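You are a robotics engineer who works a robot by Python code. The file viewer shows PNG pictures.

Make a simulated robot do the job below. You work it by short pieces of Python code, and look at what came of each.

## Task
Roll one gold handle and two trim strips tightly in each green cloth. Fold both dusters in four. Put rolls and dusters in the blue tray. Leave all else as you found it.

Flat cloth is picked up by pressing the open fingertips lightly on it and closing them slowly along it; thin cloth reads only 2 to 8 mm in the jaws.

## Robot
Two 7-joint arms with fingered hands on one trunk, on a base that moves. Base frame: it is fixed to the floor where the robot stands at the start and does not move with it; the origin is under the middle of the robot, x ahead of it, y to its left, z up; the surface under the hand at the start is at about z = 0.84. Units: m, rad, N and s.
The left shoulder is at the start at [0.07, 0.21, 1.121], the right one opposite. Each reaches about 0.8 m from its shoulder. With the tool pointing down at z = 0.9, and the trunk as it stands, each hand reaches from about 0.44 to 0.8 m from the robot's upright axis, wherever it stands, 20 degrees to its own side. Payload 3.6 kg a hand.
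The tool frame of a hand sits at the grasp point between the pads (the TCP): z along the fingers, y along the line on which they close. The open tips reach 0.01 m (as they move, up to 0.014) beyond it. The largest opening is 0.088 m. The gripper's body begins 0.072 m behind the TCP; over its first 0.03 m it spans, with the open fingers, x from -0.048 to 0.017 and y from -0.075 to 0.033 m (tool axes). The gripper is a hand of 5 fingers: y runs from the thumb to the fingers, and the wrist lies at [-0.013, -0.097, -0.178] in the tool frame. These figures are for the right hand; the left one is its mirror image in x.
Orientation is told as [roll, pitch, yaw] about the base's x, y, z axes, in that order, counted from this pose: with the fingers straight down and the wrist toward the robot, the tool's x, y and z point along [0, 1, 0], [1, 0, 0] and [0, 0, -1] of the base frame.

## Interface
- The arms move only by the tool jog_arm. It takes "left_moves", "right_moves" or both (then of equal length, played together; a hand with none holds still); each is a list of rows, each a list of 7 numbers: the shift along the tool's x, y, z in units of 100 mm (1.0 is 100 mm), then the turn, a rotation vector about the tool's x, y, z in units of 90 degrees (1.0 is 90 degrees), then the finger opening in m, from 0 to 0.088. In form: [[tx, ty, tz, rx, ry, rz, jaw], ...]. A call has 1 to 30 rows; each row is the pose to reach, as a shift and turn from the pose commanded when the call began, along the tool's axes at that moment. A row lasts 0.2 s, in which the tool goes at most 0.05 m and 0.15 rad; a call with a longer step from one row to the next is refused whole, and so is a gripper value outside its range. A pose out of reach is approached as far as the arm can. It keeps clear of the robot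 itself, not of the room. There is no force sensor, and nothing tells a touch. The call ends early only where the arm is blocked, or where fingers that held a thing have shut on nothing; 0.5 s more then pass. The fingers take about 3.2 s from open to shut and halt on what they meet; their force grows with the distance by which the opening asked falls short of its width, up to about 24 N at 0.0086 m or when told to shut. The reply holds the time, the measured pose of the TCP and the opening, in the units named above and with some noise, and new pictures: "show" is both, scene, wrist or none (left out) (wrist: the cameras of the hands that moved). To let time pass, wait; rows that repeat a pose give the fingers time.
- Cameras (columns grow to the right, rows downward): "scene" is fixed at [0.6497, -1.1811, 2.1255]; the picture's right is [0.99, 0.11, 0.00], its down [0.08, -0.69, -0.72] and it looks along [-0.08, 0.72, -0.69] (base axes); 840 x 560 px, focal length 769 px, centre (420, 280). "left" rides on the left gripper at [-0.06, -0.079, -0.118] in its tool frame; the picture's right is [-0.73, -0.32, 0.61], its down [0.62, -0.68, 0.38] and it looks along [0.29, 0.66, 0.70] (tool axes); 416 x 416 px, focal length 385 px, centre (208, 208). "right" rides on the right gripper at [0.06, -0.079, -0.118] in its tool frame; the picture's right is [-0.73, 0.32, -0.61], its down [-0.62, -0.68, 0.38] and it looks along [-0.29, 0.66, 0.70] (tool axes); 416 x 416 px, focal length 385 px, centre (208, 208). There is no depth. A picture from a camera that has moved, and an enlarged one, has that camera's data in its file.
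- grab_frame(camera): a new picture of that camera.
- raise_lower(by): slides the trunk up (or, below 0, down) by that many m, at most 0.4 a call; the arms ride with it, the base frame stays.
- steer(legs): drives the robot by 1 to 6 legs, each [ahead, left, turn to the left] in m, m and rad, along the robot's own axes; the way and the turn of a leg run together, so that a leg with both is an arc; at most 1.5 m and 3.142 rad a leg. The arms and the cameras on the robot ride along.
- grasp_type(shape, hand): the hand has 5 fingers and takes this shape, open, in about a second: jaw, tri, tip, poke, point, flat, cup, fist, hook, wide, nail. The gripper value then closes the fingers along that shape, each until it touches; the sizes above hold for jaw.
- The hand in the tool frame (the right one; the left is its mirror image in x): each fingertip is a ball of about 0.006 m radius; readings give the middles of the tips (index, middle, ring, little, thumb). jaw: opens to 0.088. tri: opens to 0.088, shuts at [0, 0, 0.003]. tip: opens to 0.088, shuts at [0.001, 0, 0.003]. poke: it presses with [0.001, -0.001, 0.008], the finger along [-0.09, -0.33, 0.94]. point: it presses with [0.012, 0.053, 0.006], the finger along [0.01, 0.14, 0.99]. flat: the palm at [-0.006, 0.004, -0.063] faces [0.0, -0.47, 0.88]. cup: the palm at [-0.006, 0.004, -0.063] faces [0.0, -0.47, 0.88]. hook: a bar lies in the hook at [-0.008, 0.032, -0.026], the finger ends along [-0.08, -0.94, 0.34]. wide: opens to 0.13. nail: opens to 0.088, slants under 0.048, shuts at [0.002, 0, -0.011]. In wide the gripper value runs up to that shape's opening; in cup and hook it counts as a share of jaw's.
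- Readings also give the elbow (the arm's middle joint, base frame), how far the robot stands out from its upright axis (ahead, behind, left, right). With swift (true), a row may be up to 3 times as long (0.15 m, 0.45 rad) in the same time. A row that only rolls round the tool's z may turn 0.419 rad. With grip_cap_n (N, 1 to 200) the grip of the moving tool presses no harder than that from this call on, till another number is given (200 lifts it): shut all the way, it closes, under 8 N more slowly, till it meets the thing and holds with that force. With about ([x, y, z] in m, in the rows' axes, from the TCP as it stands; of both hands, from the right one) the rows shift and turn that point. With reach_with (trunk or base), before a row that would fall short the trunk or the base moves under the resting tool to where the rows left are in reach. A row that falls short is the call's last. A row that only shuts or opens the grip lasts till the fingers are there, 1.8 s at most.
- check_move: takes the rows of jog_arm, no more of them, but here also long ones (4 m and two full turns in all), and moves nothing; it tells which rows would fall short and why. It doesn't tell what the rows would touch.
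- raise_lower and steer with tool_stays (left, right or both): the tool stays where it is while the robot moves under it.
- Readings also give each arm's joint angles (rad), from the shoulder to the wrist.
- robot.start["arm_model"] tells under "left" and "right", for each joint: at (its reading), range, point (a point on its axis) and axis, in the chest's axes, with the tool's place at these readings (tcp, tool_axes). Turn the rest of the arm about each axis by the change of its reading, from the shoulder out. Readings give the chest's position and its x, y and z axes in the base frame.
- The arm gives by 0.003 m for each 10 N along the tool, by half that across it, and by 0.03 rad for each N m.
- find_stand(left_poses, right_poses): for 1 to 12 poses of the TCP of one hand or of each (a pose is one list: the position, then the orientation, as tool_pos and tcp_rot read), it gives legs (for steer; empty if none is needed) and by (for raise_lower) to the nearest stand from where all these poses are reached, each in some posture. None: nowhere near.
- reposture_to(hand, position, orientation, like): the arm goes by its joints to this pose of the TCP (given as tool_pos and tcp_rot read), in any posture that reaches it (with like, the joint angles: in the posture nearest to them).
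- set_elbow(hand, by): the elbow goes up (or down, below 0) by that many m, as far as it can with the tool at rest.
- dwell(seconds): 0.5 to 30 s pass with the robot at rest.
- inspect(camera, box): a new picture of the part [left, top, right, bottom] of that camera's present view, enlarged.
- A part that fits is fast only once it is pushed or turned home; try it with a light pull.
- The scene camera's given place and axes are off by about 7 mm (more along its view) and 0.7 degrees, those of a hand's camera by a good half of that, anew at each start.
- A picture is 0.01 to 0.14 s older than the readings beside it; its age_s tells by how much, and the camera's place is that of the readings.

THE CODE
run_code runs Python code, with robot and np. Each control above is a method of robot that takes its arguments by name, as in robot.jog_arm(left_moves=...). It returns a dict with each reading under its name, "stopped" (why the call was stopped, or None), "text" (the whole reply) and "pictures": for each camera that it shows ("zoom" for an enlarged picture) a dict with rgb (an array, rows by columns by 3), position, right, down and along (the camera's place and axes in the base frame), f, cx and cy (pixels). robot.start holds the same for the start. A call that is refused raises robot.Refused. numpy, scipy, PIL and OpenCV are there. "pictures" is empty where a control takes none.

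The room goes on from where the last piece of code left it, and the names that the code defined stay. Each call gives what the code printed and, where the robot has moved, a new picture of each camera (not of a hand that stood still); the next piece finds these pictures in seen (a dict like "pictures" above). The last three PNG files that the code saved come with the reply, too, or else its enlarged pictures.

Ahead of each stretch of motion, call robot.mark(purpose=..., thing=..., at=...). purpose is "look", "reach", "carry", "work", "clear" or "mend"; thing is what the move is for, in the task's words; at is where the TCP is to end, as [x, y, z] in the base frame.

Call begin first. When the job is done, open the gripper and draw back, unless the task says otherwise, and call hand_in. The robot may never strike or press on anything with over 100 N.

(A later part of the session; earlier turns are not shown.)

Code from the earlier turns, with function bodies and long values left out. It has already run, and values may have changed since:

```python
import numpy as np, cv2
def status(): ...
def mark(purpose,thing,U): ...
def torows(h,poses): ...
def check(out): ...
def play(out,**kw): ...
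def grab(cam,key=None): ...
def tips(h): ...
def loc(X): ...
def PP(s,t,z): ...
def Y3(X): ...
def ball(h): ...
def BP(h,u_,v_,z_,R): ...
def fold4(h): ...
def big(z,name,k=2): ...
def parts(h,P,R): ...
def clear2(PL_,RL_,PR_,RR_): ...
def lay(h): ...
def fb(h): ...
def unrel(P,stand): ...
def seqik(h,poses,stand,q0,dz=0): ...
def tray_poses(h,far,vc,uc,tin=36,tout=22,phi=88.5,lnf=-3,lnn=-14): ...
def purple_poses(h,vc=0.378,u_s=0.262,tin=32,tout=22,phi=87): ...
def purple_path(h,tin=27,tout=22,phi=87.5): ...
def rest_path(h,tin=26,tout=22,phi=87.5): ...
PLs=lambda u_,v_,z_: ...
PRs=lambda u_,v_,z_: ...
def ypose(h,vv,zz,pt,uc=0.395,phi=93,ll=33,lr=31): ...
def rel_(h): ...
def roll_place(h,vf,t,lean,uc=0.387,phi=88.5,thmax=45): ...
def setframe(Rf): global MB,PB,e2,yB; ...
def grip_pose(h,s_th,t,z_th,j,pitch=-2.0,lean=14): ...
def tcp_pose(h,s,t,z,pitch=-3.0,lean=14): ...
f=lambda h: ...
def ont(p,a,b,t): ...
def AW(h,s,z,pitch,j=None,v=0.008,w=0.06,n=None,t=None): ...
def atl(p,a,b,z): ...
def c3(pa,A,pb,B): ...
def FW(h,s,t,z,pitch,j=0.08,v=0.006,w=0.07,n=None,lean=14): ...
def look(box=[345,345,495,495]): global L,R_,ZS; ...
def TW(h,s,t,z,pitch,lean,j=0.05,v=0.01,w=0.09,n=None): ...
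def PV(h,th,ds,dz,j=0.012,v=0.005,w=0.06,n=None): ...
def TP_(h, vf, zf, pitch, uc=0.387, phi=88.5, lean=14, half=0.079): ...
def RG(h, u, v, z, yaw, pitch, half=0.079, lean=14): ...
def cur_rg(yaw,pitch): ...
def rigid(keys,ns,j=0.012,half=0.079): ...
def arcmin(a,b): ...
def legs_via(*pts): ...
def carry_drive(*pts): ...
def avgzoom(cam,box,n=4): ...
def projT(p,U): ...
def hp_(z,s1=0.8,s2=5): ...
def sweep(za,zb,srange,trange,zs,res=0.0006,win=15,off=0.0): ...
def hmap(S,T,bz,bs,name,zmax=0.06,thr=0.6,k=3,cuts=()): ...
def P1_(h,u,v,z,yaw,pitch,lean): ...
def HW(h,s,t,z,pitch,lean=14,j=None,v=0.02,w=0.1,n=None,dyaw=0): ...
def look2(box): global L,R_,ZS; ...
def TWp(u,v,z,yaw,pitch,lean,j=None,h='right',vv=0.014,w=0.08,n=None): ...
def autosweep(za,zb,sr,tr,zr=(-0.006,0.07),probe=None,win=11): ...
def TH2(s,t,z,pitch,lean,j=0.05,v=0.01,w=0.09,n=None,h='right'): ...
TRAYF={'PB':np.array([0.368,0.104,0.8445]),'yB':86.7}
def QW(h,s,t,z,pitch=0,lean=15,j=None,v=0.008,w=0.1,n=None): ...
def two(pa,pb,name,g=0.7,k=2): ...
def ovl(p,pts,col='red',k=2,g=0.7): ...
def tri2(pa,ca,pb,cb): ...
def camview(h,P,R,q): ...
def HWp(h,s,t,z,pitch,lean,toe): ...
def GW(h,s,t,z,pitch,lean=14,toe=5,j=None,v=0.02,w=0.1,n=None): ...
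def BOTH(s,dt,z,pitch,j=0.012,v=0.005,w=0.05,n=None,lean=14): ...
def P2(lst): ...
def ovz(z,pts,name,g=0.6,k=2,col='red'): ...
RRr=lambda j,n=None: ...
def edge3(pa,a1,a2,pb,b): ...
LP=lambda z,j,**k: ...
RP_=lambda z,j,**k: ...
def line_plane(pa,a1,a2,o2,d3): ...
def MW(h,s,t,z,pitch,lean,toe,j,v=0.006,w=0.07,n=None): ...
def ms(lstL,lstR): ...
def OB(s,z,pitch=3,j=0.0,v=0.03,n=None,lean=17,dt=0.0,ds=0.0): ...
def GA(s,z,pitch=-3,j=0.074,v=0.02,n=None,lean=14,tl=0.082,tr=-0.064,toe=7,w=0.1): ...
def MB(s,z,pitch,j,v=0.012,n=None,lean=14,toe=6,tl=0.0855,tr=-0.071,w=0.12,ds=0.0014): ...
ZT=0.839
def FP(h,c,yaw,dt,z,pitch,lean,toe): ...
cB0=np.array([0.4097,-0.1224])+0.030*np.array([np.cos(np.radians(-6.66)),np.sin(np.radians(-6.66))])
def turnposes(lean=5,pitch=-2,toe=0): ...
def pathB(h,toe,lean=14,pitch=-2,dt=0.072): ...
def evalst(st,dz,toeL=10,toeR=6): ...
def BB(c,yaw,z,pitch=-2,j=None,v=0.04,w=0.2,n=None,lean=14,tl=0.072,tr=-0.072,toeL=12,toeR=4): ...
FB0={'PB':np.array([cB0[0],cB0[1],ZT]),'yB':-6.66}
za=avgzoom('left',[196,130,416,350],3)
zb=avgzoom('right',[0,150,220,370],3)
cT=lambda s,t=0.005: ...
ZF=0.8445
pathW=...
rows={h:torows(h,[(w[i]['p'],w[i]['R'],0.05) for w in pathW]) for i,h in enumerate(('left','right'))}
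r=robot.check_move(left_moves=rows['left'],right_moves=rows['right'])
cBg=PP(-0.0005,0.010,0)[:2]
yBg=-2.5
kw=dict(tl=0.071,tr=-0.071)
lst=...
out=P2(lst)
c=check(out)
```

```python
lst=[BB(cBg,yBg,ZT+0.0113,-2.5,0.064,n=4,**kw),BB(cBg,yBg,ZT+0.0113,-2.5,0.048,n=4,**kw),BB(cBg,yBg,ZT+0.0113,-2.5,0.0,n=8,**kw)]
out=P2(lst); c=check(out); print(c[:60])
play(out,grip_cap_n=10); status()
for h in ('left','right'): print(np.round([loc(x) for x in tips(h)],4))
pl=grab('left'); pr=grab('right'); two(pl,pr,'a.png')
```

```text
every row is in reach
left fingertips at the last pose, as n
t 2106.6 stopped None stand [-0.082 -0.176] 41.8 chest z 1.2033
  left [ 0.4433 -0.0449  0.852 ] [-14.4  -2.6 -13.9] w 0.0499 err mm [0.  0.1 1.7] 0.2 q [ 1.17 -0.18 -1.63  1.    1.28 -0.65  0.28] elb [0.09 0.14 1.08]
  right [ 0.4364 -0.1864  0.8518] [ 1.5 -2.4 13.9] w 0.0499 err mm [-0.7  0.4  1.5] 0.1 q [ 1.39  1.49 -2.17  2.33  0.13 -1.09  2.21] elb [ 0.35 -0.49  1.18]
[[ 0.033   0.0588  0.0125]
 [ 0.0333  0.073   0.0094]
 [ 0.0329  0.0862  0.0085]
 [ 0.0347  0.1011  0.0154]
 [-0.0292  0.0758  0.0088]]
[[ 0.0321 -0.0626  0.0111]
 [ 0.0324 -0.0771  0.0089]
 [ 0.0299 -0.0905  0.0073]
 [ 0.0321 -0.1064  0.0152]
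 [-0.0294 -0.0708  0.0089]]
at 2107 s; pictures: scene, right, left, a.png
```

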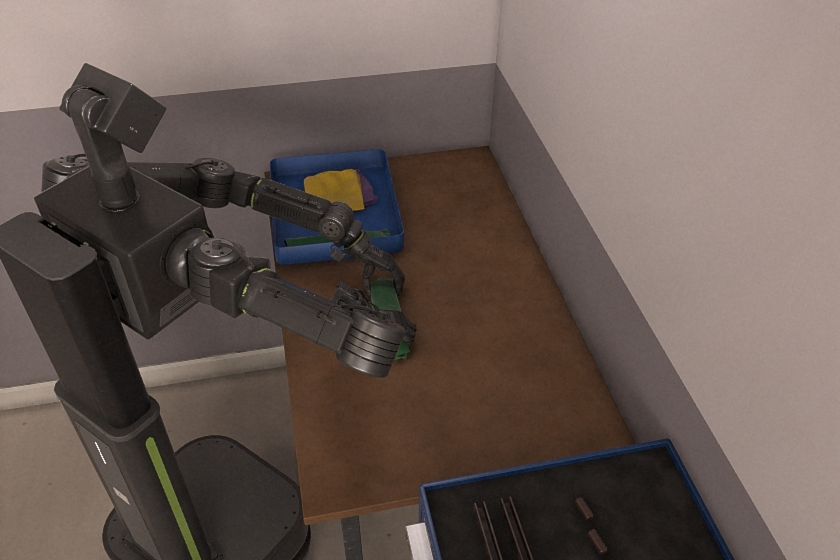

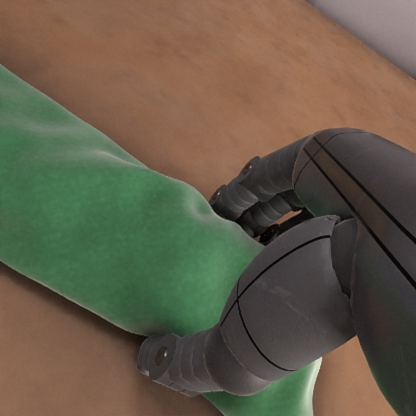

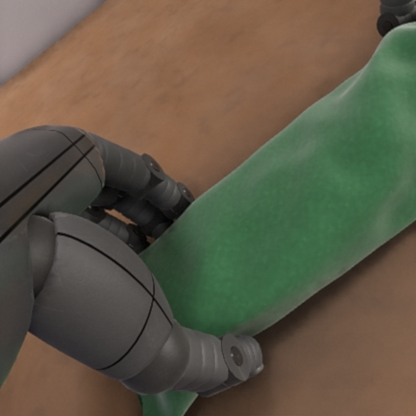

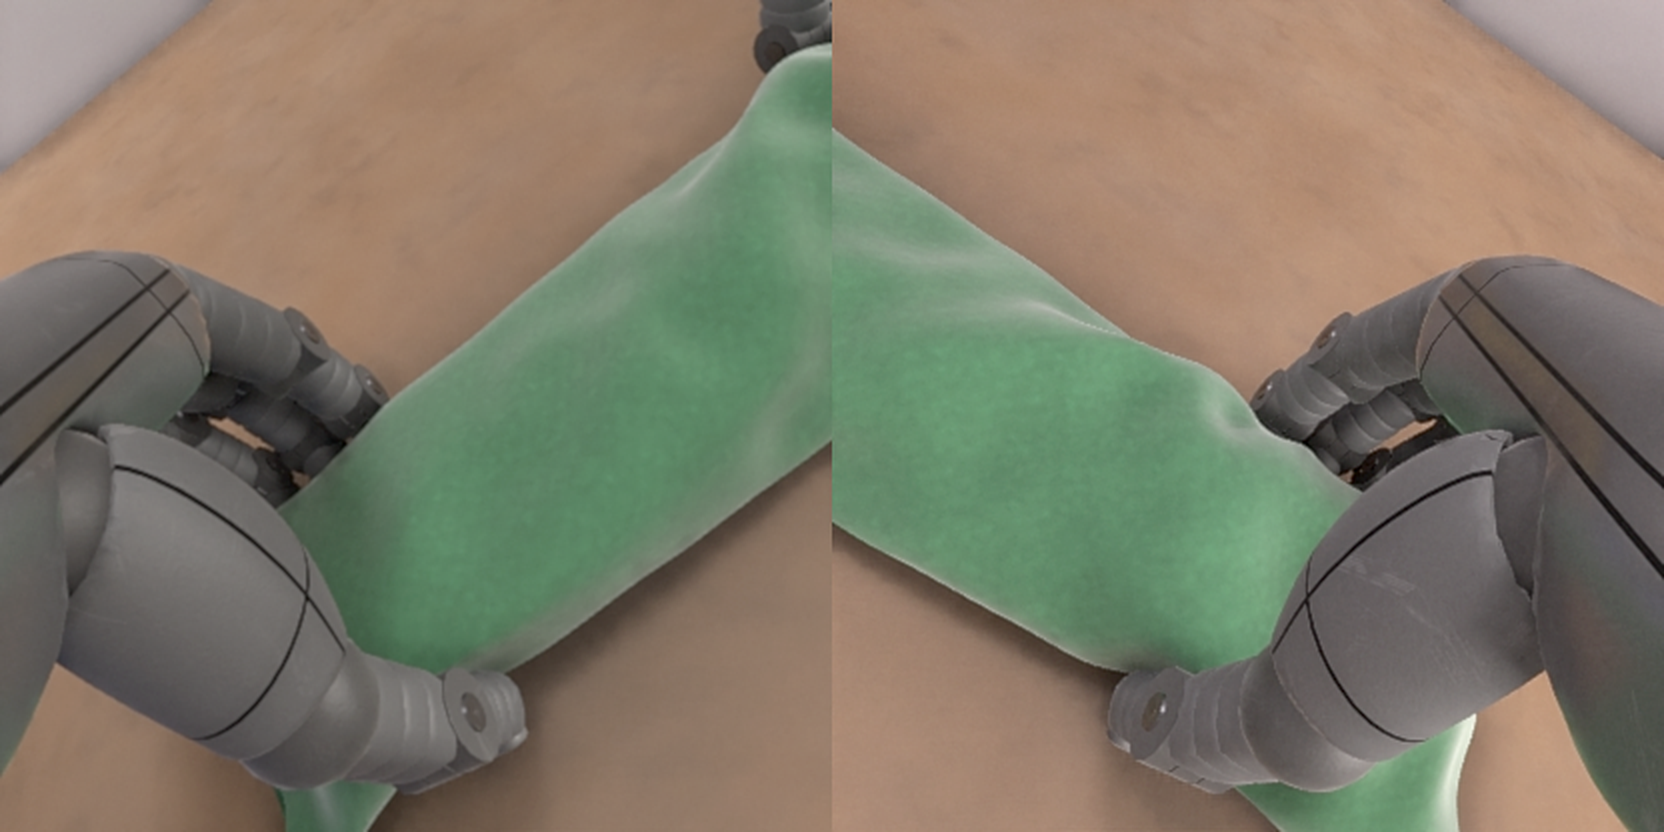

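```python
mark('carry','green roll (second cloth)',np.array([0.370,0.229,0.858]))
lst=[BB(cBg,yBg,ZT+0.014,-2.5,0.0,n=3,**kw),BB(cBg,yBg,ZT+0.026,-2.5,0.0,v=0.003,**kw)]
out=P2(lst); c=check(out); print(c[:60])
play(out); status()
for h in ('left','right'): print(np.round([loc(x) for x in tips(h)],4))
pl=grab('left'); pr=grab('right'); two(pl,pr,'a.png')
```

```text
every row is in reach
left fingertips at the last pose, as n
t 2108.6 stopped None stand [-0.082 -0.176] 41.8 chest z 1.2033
  left [ 0.4432 -0.0442  0.8646] [-14.3  -2.4 -13.9] w 0.049 err mm [-0.1  0.8 -0.4] 0.2 q [ 1.19 -0.16 -1.62  1.04  1.27 -0.67  0.31] elb [0.09 0.15 1.09]
  right [ 0.436  -0.1861  0.865 ] [ 1.5 -2.3 14. ] w 0.0493 err mm [-1.1  0.8  0. ] 0.2 q [ 1.41  1.53 -2.14  2.36  0.18 -1.1   2.16] elb [ 0.34 -0.49  1.18]
[[ 0.0311  0.06    0.0258]
 [ 0.0329  0.074   0.022 ]
 [ 0.0327  0.0875  0.0206]
 [ 0.0337  0.1021  0.0278]
 [-0.0297  0.0763  0.0217]]
[[ 0.0303 -0.0631  0.024 ]
 [ 0.0315 -0.0758  0.0226]
 [ 0.0296 -0.0901  0.0204]
 [ 0.0305 -0.1045  0.028 ]
 [-0.0307 -0.0707  0.0218]]
at 2109 s; pictures: scene, right, left, a.png
```

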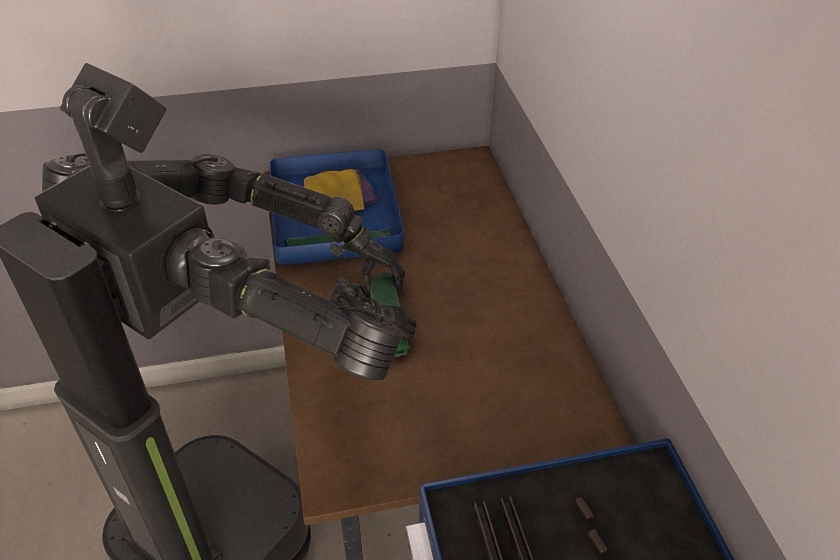

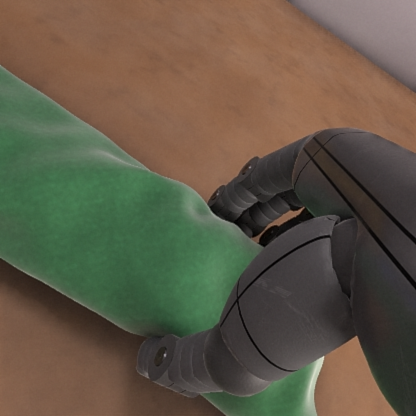

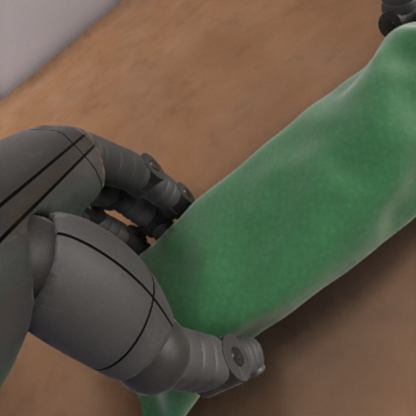

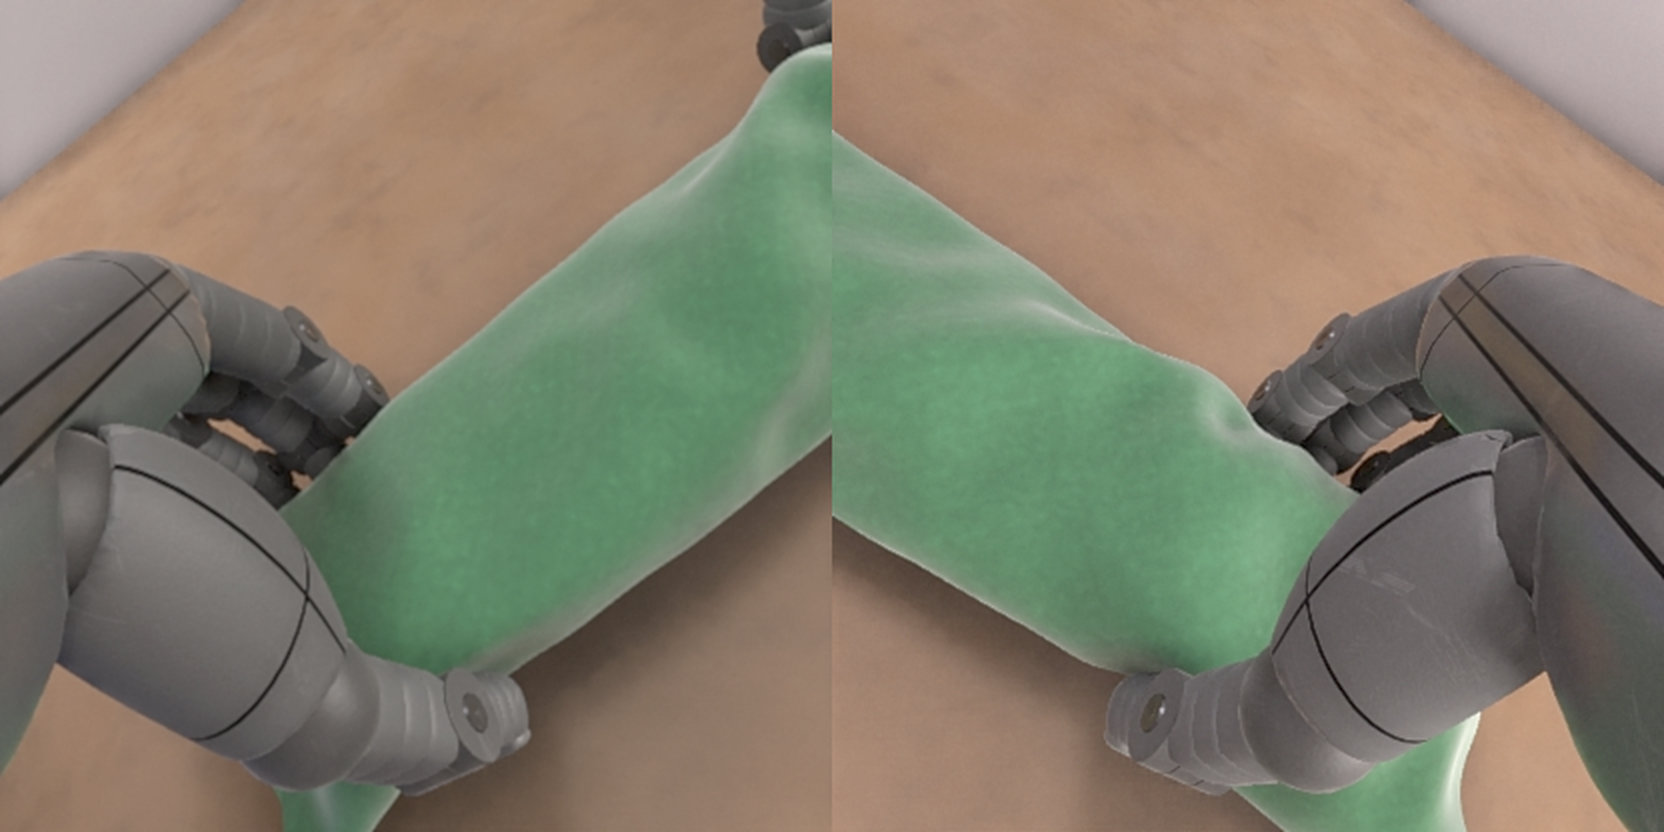

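```python
setframe(TRAYF)
def rigidrows(fun,n,ease=True):
    o={'left':[],'right':[]}
    for i in range(1,n+1):
        x=i/n
        if ease:
            a=0.22   # trapezoid speed
            vmax=1/(1-a)
            x=(vmax*x*x/(2*a)) if x<a else (1-vmax*(1-x)**2/(2*a) if x>1-a else vmax*(x-a/2))
        c,yaw,z,pitch=fun(x)
        L,R=BB(c,yaw,z,pitch,0.0,**kw)
        o['left'].append((L['p'],L['R'],0.0)); o['right'].append((R['p'],R['R'],0.0))
    return o
cSt=cT(-0.085,0.010)
def turnf(f):
    return cBg+(cSt-cBg)*f**1.3, yBg+(86.7-yBg)*f, ZT+0.026+0.004*f, -2.5+2.5*f
out=rigidrows(lambda x:turnf(0.5*x),28)
c=check(out); print(c[:60], type(P2(lst)['left'][0]), len(P2(lst)['left'][0]))
if c.startswith('every row'):
    play(out); status()
    pl=grab('left'); pr=grab('right'); two(pl,pr,'a.png')
```

```text
every row is in reach
left fingertips at the last pose, as n <class 'list'> 3
t 2114.4 stopped None stand [-0.082 -0.176] 41.8 chest z 1.2035
  left [ 0.3569 -0.0079  0.8673] [ 30.   -1.5 -13.9] w 0.0487 err mm [-0.3  0.3  0.3] 0.3 q [ 1.04  0.08 -1.58  1.69  0.39 -1.28  1.58] elb [0.03 0.2  1.05]
  right [ 0.4517 -0.1133  0.8673] [45.8 -1.3 14.2] w 0.048 err mm [-0.7  0.2  0.3] 0.4 q [ 1.5   1.43 -2.09  2.07  0.71 -0.45  1.15] elb [ 0.36 -0.47  1.18]
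at 2114 s; pictures: scene, right, left, a.png
```

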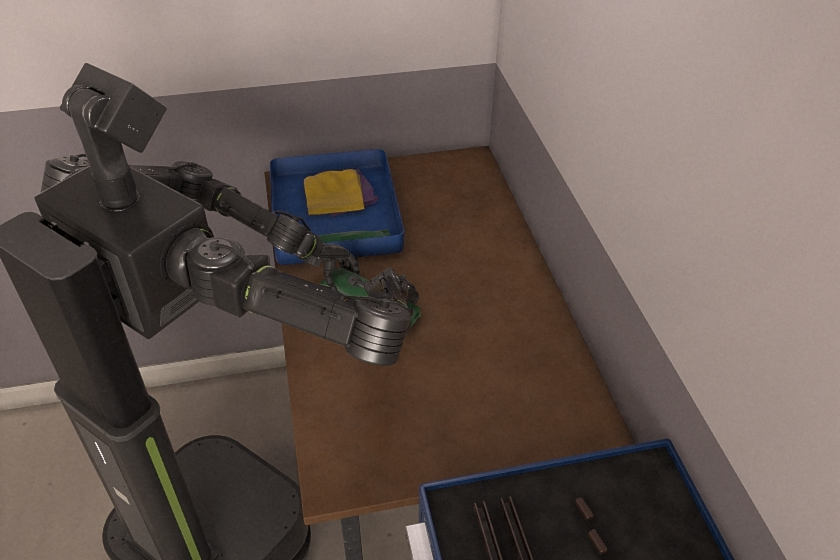

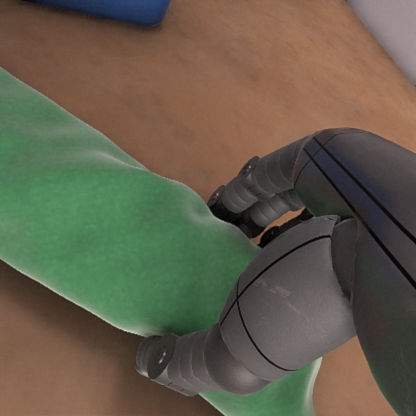

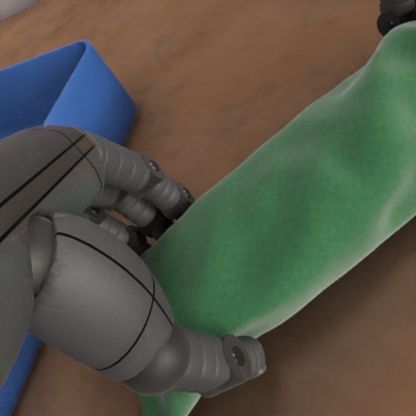

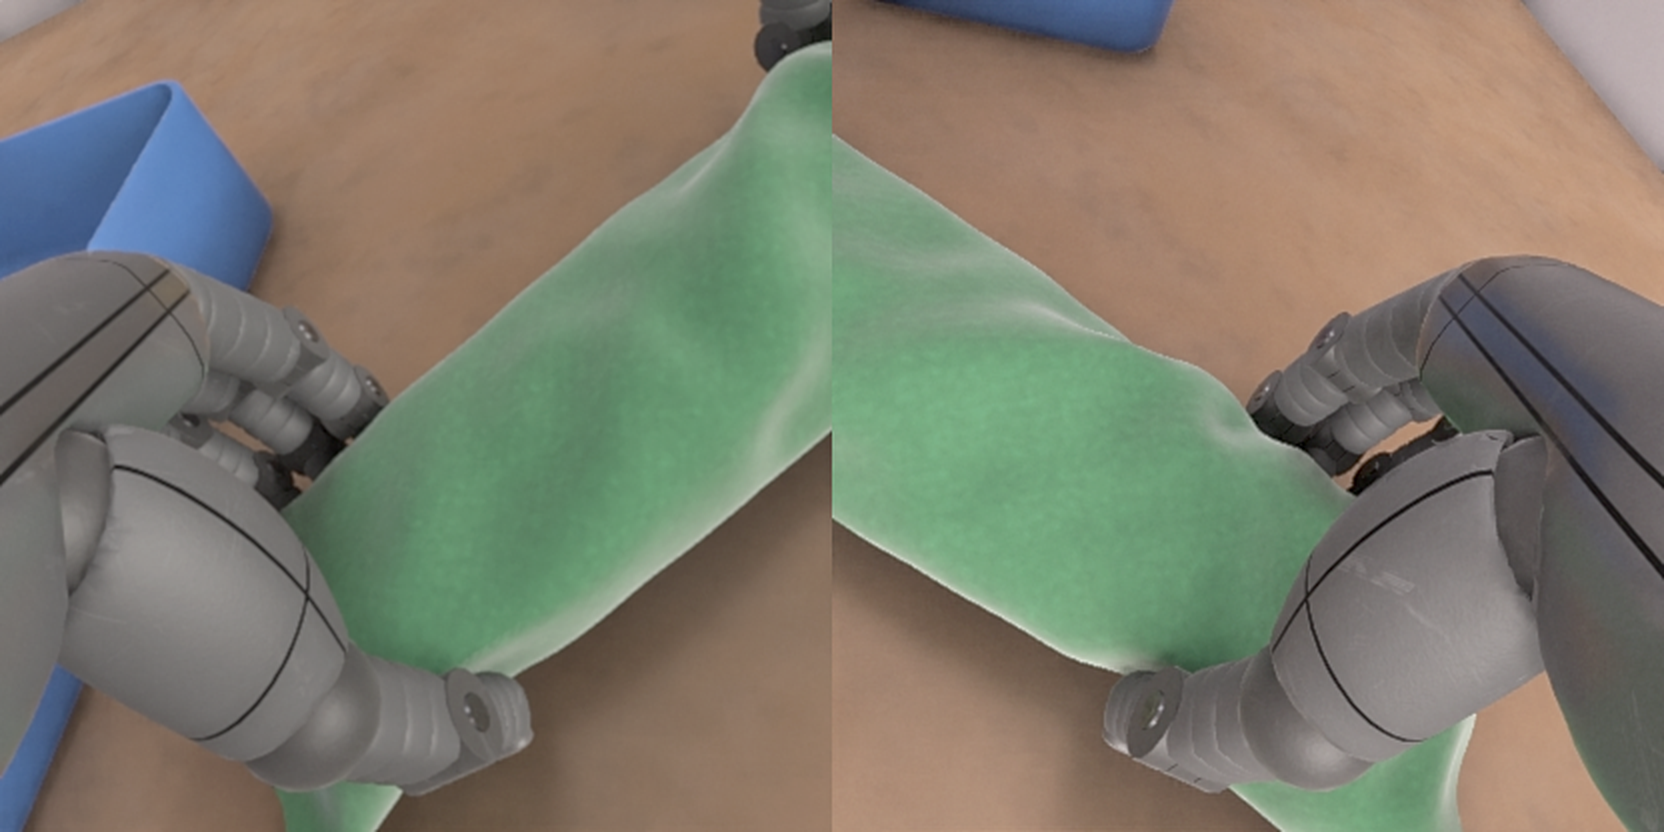

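```python
def turn2(x):
    f=0.5+0.5*x
    c,yaw,z,p=turnf(f)
    return c,yaw,z+0.006*x,p+5*x
out=rigidrows(turn2,28)
c=check(out); print(c[:60])
rest=[BB(*turn2(x),0.0,**kw) for x in np.linspace(0.1,1,10)]+[BB(cT(s,0.01),86.7,ZF+z,p,0.0,**kw) for s,z,p in [(-0.08,0.055,5),(-0.065,0.08,5),(-0.03,0.088,5),(0.01,0.088,5),(0.065,0.075,4),(0.11,0.045,1),(0.128,0.0135,-1)]]
rows={h:torows(h,[(w[i]['p'],w[i]['R'],0.0) for w in rest]) for i,h in enumerate(('left','right'))}
r=robot.check_move(left_moves=rows['left'],right_moves=rows['right']); print(r['text'][:700])
rr=seqik('left',[(w[0]['p'],w[0]['R']) for w in rest],(-0.082,-0.176,41.8),np.array([1.04,0.08,-1.58,1.69,0.39,-1.28,1.58]),0)
for x in rr[::2]: print(round(x[0],4),round(x[1],2),np.round(x[2],2),np.round(x[3],2))
```

```text
every row is in reach
left fingertips at the last pose, as n
every row is in reach
left fingertips at the last pose, as now bent (base frame): [[0.207, 0.351, 0.857], [0.193, 0.348, 0.853], [0.18, 0.344, 0.852], [0.166, 0.342, 0.859], [0.208, 0.288, 0.855]]
right fingertips at the last pose, as now bent (base frame): [[0.325, 0.382, 0.856], [0.338, 0.387, 0.854], [0.353, 0.39, 0.853], [0.367, 0.394, 0.86], [0.349, 0.326, 0.855]]
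0.0 0.18 [0.06 0.21 1.1 ] [ 1.26  0.06 -1.81  1.7   0.51 -1.24  1.87]
0.0 0.13 [0.07 0.2  1.14] [ 1.4   0.02 -1.94  1.76  0.62 -1.29  2.15]
0.0001 0.09 [0.08 0.2  1.17] [ 1.51 -0.03 -2.04  1.79  0.73 -1.33  2.38]
0.0001 0.06 [0.09 0.19 1.19] [ 1.59 -0.08 -2.1   1.82  0.84 -1.35  2.58]
0.0001 0.04 [0.1  0.18 1.21] [ 1.64 -0.11 -2.14  1.84  0.96 -1.37  2.75]
0.0001 0.06 [0.1  0.18 1.24] [ 1.76 -0.11 -2.14  1.88  1.08 -1.35  2.81]
0.0001 0.13 [0.07 0.21 1.28] [ 1.86  0.02 -2.15  1.93  1.12 -1.28  2.71]
0.0 0.16 [0.02 0.27 1.24] [ 1.73  0.28 -2.11  1.85  0.95 -1.26  2.45]
0.0 0.15 [-0.01  0.28  1.16] [ 1.45  0.4  -1.99  1.68  0.65 -1.27  2.29]
at 2117 s; pictures: scene
```

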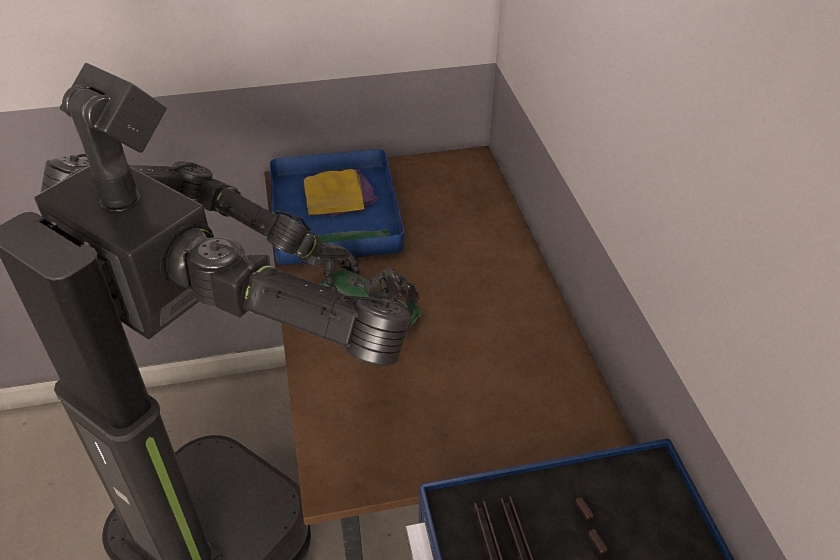

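```python
def turn2(x):
    f=0.5+0.3*x
    c,yaw,z,p=turnf(f)
    return c,yaw,z+0.004*x,p+3*x
out=rigidrows(turn2,19)
c=check(out); print(c[:60])
if c.startswith('every row'):
    play(out); status()
    pl=grab('left'); pr=grab('right'); two(pl,pr,'a.png')
    print(turn2(1), loc(np.array([*turn2(1)[0],ZF])))
```

```text
every row is in reach
left fingertips at the last pose, as n
t 2123.1 stopped None stand [-0.082 -0.176] 41.8 chest z 1.2037
  left [0.3081 0.0117 0.8724] [ 56.8   2.3 -13.9] w 0.0487 err mm [-0.7  0.6  0.2] 0.2 q [ 1.49 -0.02 -2.01  1.82  0.74 -1.41  2.44] elb [0.08 0.2  1.17]
  right [ 0.4406 -0.0397  0.872 ] [72.8  2.3 14.2] w 0.048 err mm [-0.7  0.3 -0.2] 0.3 q [ 1.59  1.14 -2.11  1.82  1.66 -0.43  0.09] elb [ 0.4  -0.39  1.19]
(array([ 0.375 , -0.0144]), 68.86, 0.8722, 2.5) [-0.1178 -0.0138  0.    ]
at 2123 s; pictures: scene, right, left, a.png
```

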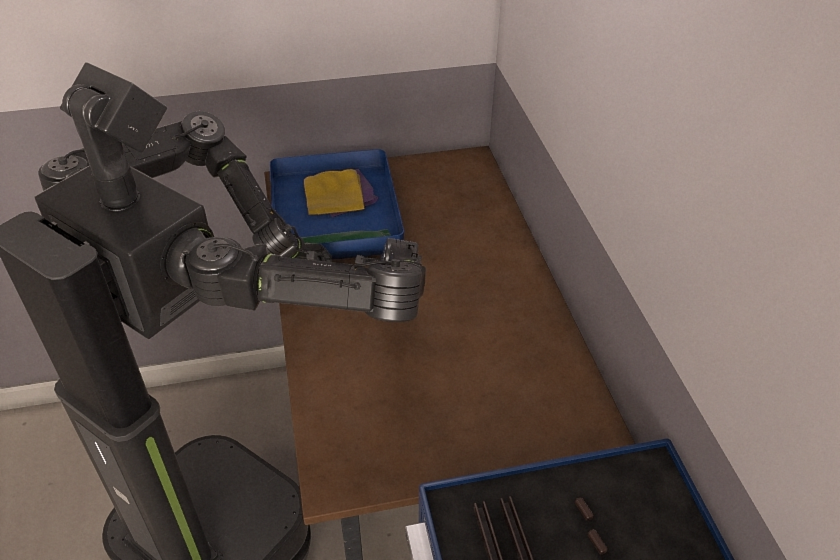

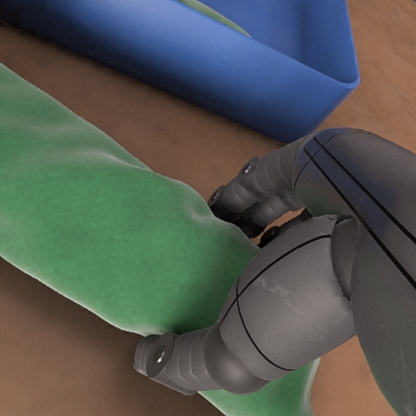

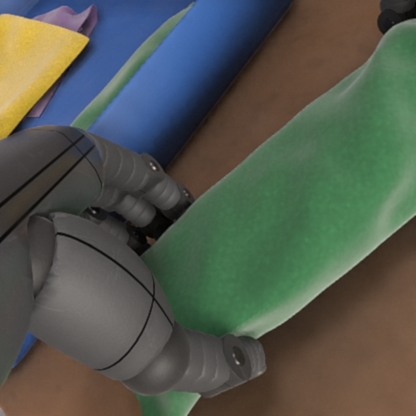

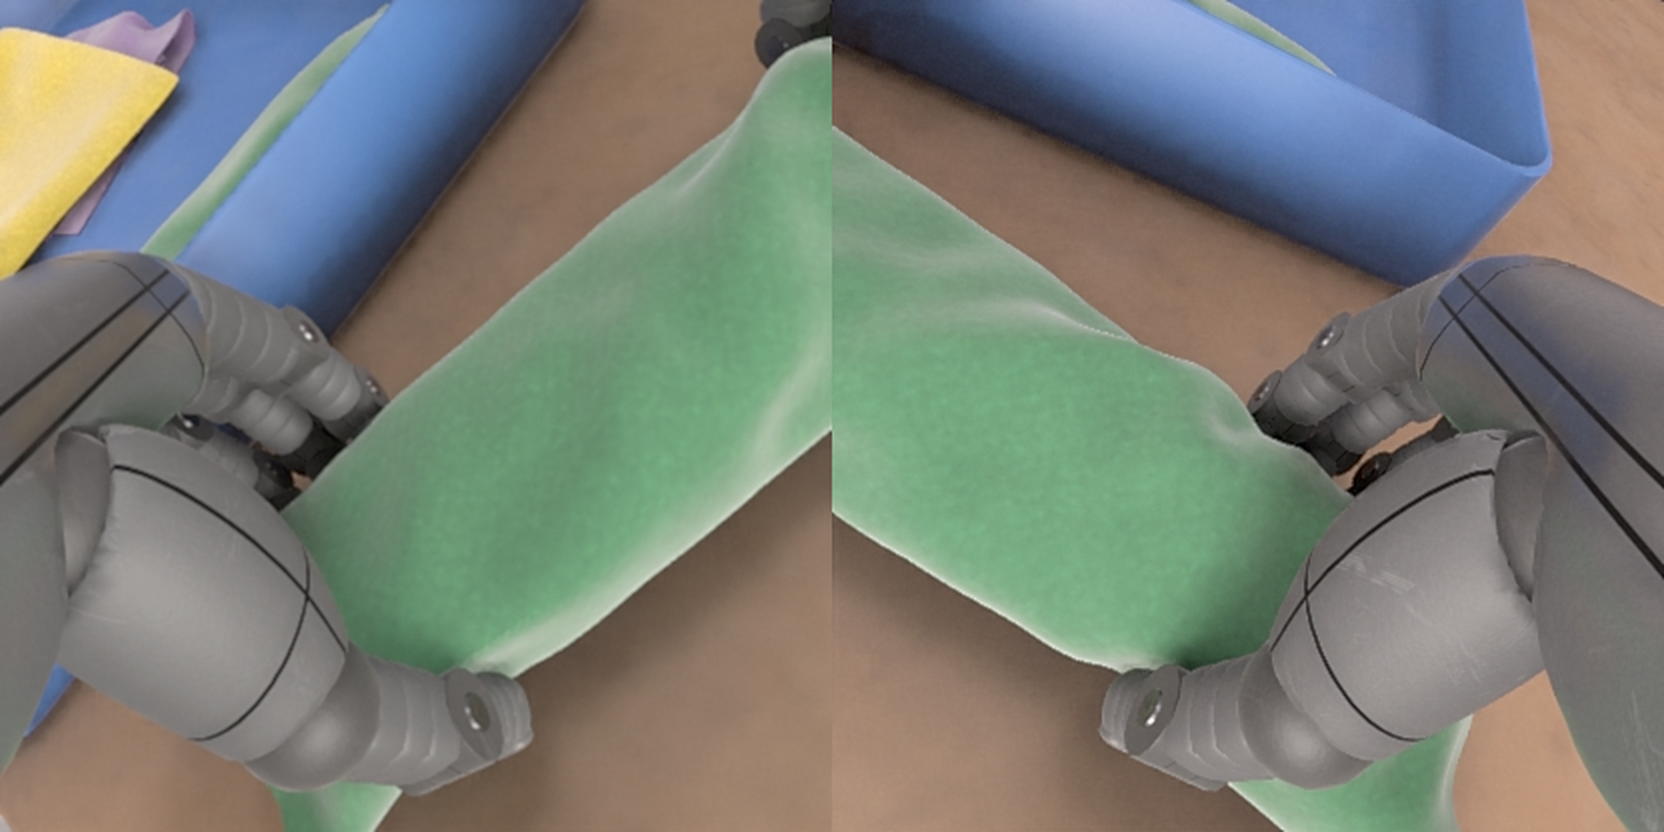

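```python
from scipy.interpolate import PchipInterpolator
def splinef(K):
    K=np.array(K,float); dl=np.r_[0,np.cumsum(np.linalg.norm(np.diff(K[:,:3],axis=0),axis=1)+0.071*np.abs(np.radians(np.diff(K[:,3]))))]
    sp=PchipInterpolator(dl/dl[-1],K,axis=0)
    def f(x):
        s,t,z,yaw,p=sp(min(max(x,0),1)); return cT(s,t),yaw,ZF+z,p
    return f,dl[-1]
K1=[(-0.1178,-0.0138,0.0277,68.86,2.5),(-0.115,-0.013,0.055,68.9,5),(-0.098,-0.010,0.080,69.5,7),(-0.06,-0.004,0.089,72,7),(-0.01,0.003,0.089,78,6),(0.055,0.009,0.084,85.5,5)]
f1,L1=splinef(K1); print(L1)
out=rigidrows(f1,30)
c=check(out); print(c[:60])
K2=[(0.055,0.009,0.084,85.5,5),(0.085,0.010,0.066,86.7,3),(0.112,0.010,0.046,86.7,1),(0.127,0.010,0.027,86.7,-1),(0.131,0.010,0.0145,86.7,-2)]
f2,L2=splinef(K2); print(L2)
if c.startswith('every row'):
    play(out); status()
    pl=grab('left'); pr=grab('right'); two(pl,pr,'a.png')
```

```text
0.2339204690288326
every row is in reach
left fingertips at the last pose, as n
0.10741945737774915
t 2131.2 stopped None stand [-0.082 -0.176] 41.8 chest z 1.2034
  left [0.2904 0.1654 0.9286] [ 73.5   5.  -14.1] w 0.0487 err mm [-1.   0.4  0.1] 0.1 q [ 1.78  0.27 -2.12  1.89  0.99 -1.24  2.47] elb [0.02 0.27 1.25]
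  right [0.4318 0.1547 0.9287] [89.4  5.  13.9] w 0.048 err mm [-1.2  0.8  0.2] 0.1 q [ 1.53  0.53 -1.82  1.21  2.02 -0.8  -0.27] elb [ 0.41 -0.2   1.18]
at 2131 s; pictures: scene, right, left, a.png
```

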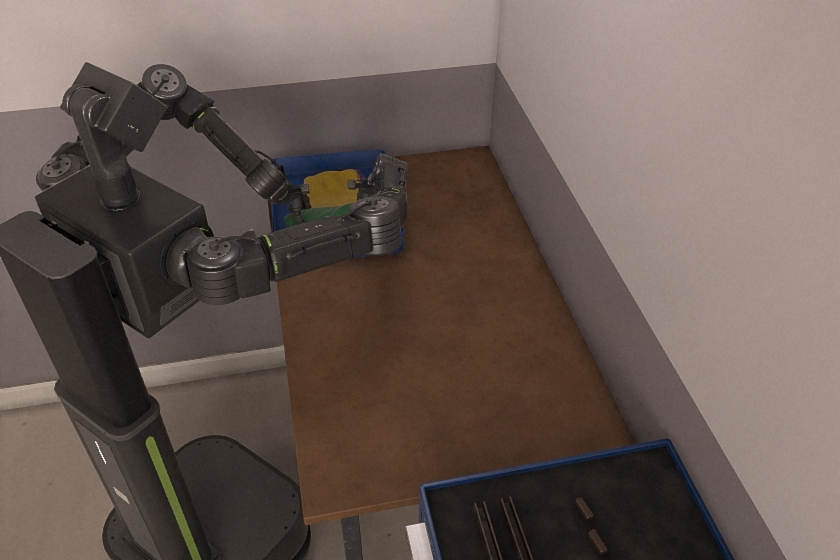

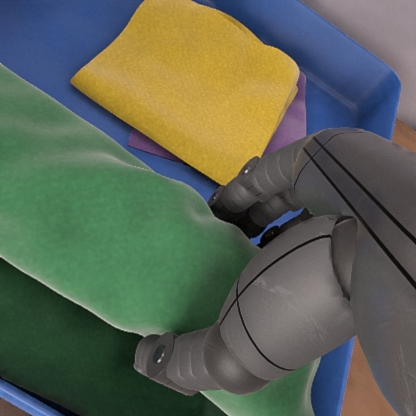

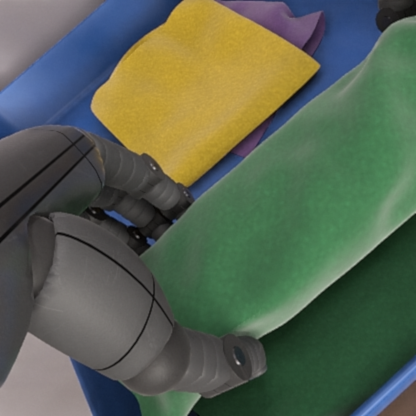

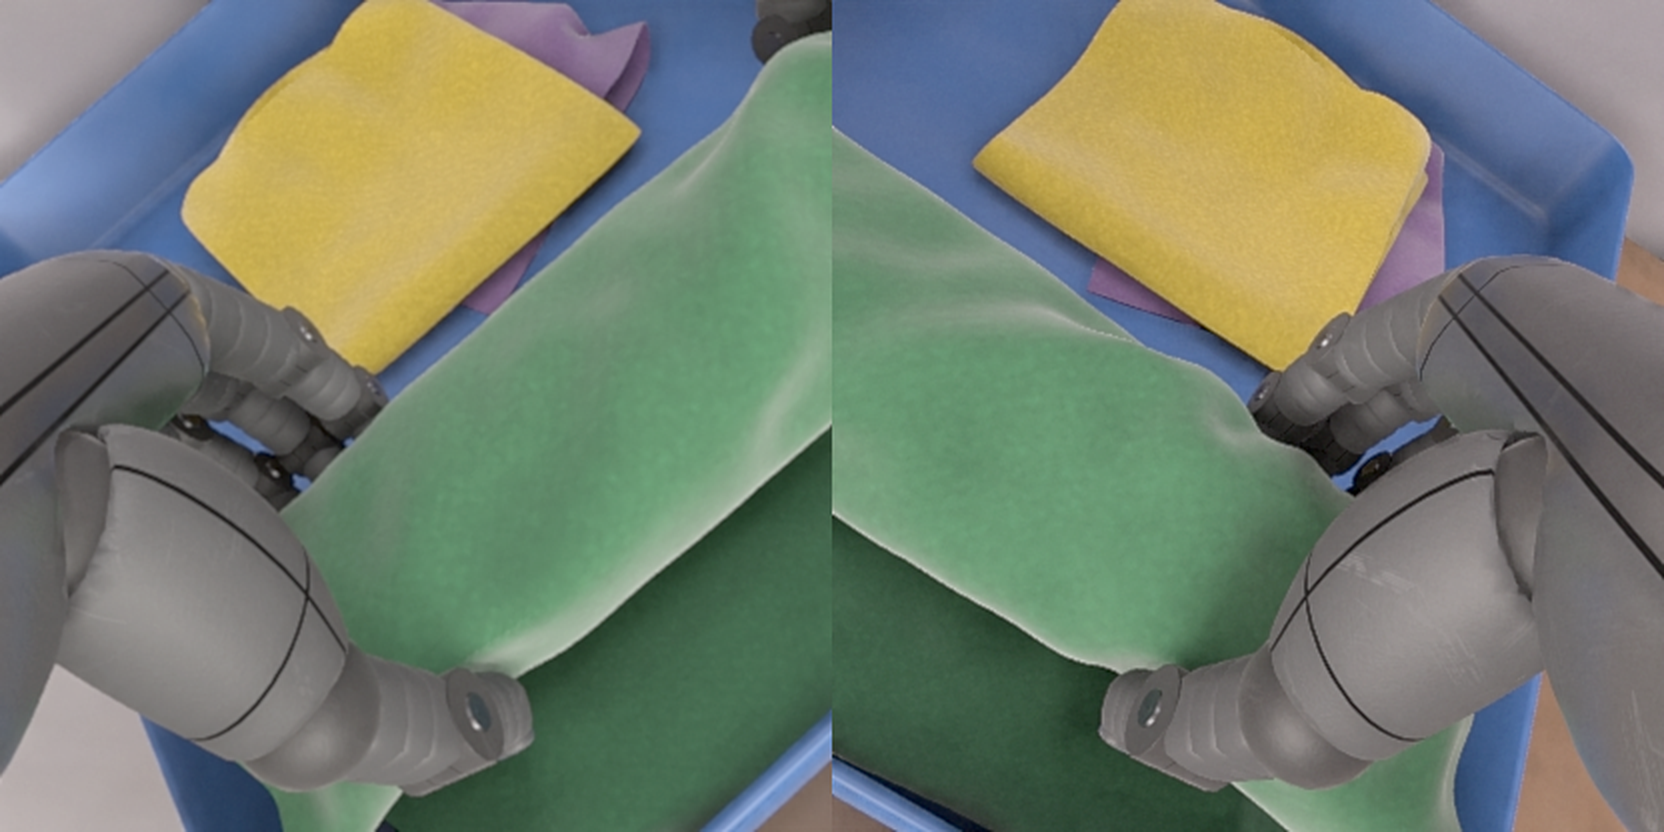

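```python
K2=[(0.055,0.009,0.084,85.5,5),(0.076,0.010,0.066,86.7,3),(0.099,0.010,0.050,86.7,1),(0.119,0.010,0.032,86.7,-1),(0.129,0.010,0.019,86.7,-2),(0.131,0.010,0.0135,86.7,-2.5)]
f2,L2=splinef(K2)
out=rigidrows(f2,18)
c=check(out); print(c[:60])
if c.startswith('every row'):
    play(out); status()
    for h in ('left','right'): print(np.round([loc(x) for x in tips(h)],4))
    pl=grab('left'); pr=grab('right'); two(pl,pr,'a.png')
```

```text
every row is in reach
left fingertips at the last pose, as n
t 2137.4 stopped None stand [-0.082 -0.176] 41.8 chest z 1.2035
  left [0.2933 0.2405 0.8585] [ 74.9  -2.2 -13.9] w 0.0487 err mm [-1.4  1.   0.5] 0.4 q [ 1.62  0.3  -2.22  1.7   0.74 -1.17  2.47] elb [0.01 0.28 1.2 ]
  right [0.4357 0.2325 0.8583] [90.7 -2.4 14. ] w 0.048 err mm [-0.8  1.2  0.3] 0.1 q [ 1.27  0.18 -1.6   0.58  2.13 -0.81 -0.71] elb [ 0.35 -0.11  1.11]
[[0.1631 0.0707 0.0141]
 [0.165  0.0847 0.0103]
 [0.1648 0.0982 0.0089]
 [0.1657 0.1129 0.0161]
 [0.1026 0.086  0.01  ]]
[[ 0.1622 -0.0518  0.0135]
 [ 0.1642 -0.0658  0.0094]
 [ 0.163  -0.0815  0.009 ]
 [ 0.1627 -0.0952  0.0157]
 [ 0.1025 -0.0584  0.0094]]
at 2137 s; pictures: scene, right, left, a.png
```

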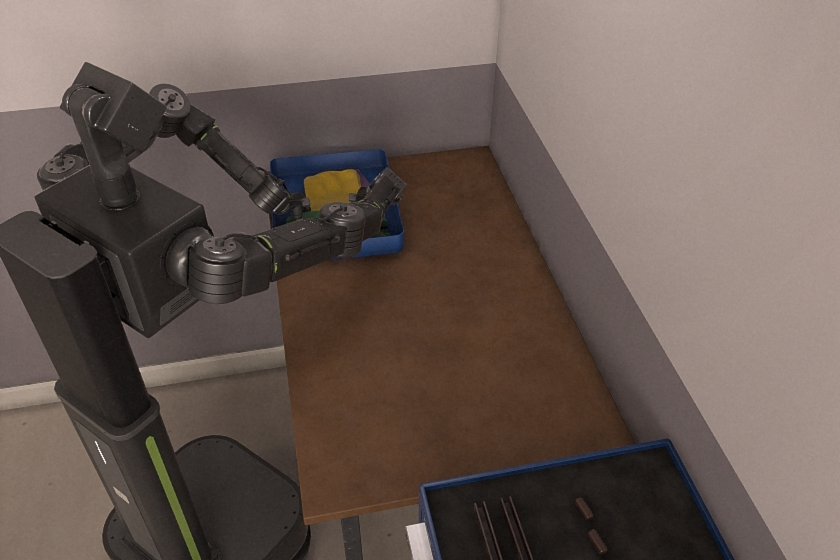

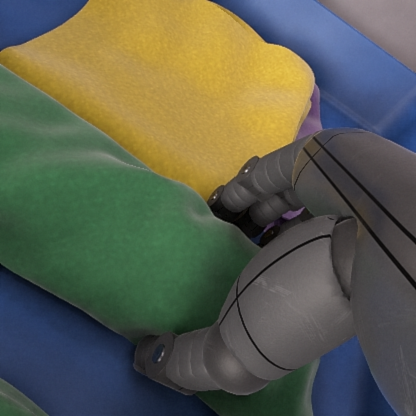

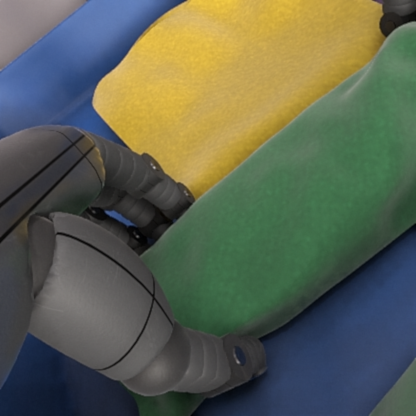

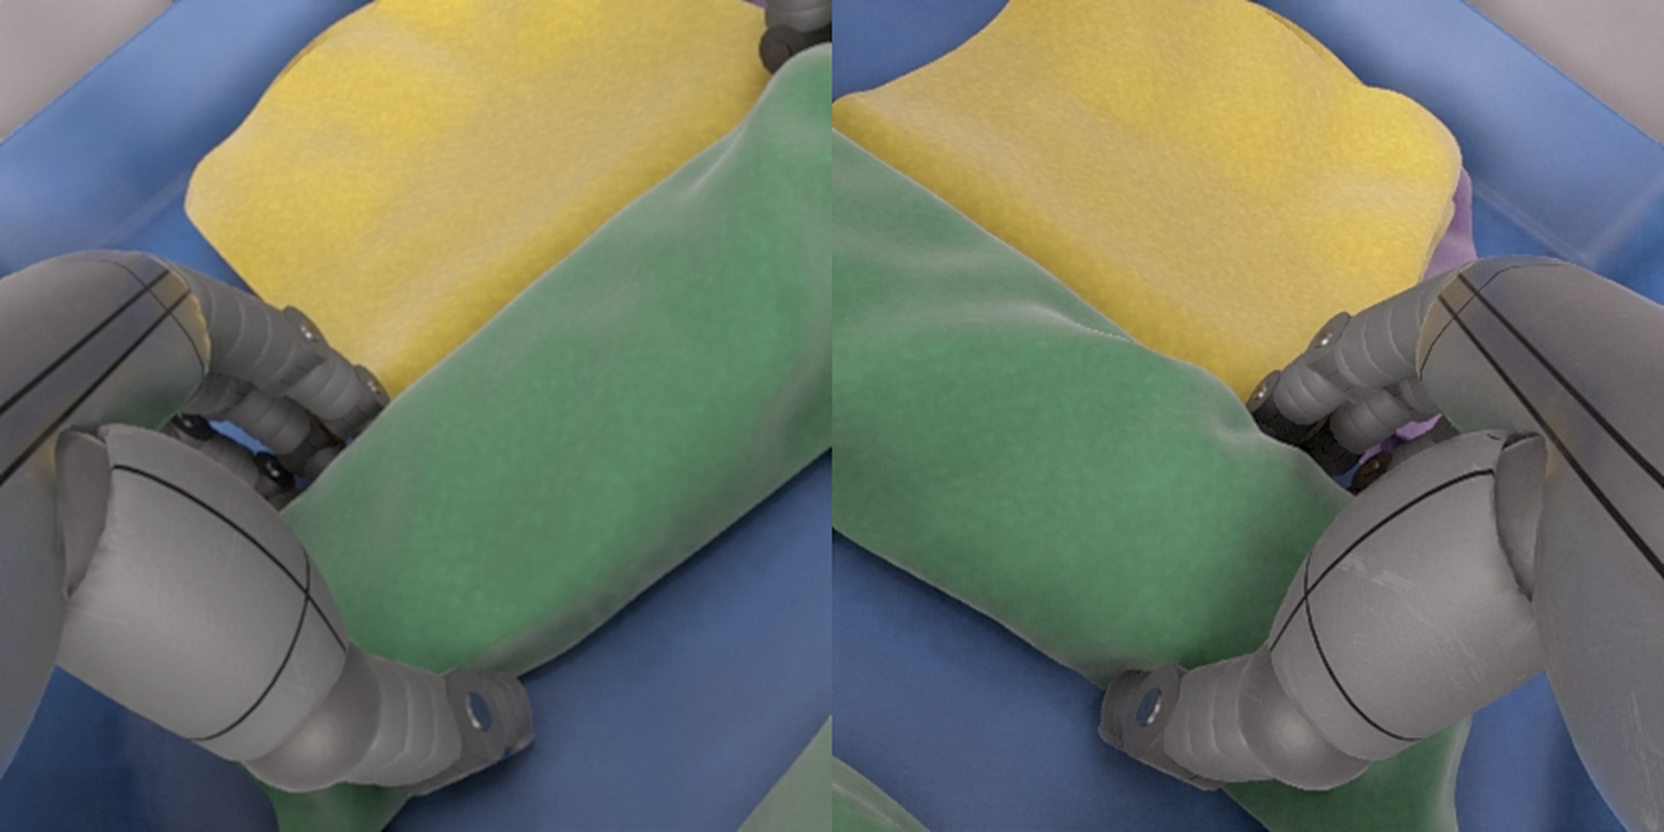

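```python
def BT(s,z,pitch,j,**k): return BB(cT(s,0.010),86.7,ZF+z,pitch,j,**dict(kw,**k))
l1=[BT(0.131,0.0112,-2.5,0.0,n=2),BT(0.114,0.0112,-2.5,0.0,v=0.004)]
l2=[BT(0.114,0.0125,-2.5,0.0,n=1),BT(0.1145,0.0125,-2.5,0.059,n=4)]
def MC(s,z,pitch,j,toeL=10,toeR=3,v=0.012,w=0.1,n=None):
    return (MW('left',s+0.0005,0.0847,z,pitch,14,toeL,j,v=v,w=w,n=n),MW('right',s-0.0005,-0.066,z,pitch,14,toeR,j,v=v,w=w,n=n))
l3=[MC(0.152,0.0105,9,0.064),MC(0.151,0.011,22,0.062,toeL=7),MC(0.148,0.011,30,0.05,toeL=5),MC(0.130,0.011,31,0.046,toeL=5)]
for a,b in l3: print(clear2(a['p'],a['R'],b['p'],b['R'])[0], 'thumb',np.round(loc(a['p']+a['R']@np.array([0,-(a['j']/2+0.006),0.002])),4))
print(check(P2(l1+l2+l3))[:900])
```

```text
(0.098, 'cam', 'cam') thumb [0.0777 0.0894 0.026 ]
(0.086, 'cam', 'cam') thumb [0.0837 0.0846 0.0421]
(0.08, 'cam', 'cam') thumb [0.0961 0.0809 0.0451]
(0.079, 'cam', 'cam') thumb [0.0821 0.0805 0.044 ]
right hand would fall short: row 17, 18, 19, 20, 21, 22 (row 17: the arm is stretched; short by 0.004 m and 0.087 rad; no clear posture reaches the last pose from here; it does with the base 0.1 m ahead and 0.0 to the left; it does with the tool turned by [0.506, 0.105, -0.105] rad about the base axes; with reach_with the robot looks for a place from which the rows are in reach)
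left fingertips at the last pose, as now bent (base frame): [[0.212, 0.327, 0.857], [0.198, 0.321, 0.854], [0.186, 0.315, 0.855], [0.171, 0.316, 0.862], [0.218, 0.273, 0.888]]
right fingertips at the last pose, as now bent (base frame): [[0.33, 0.356, 0.857], [0.345, 0.36, 0.855], [0.36, 0.362, 0.856], [0.372, 0.369, 0.862], [0.351, 0.308, 0.889]]
at 2139 s; pictures: scene
```

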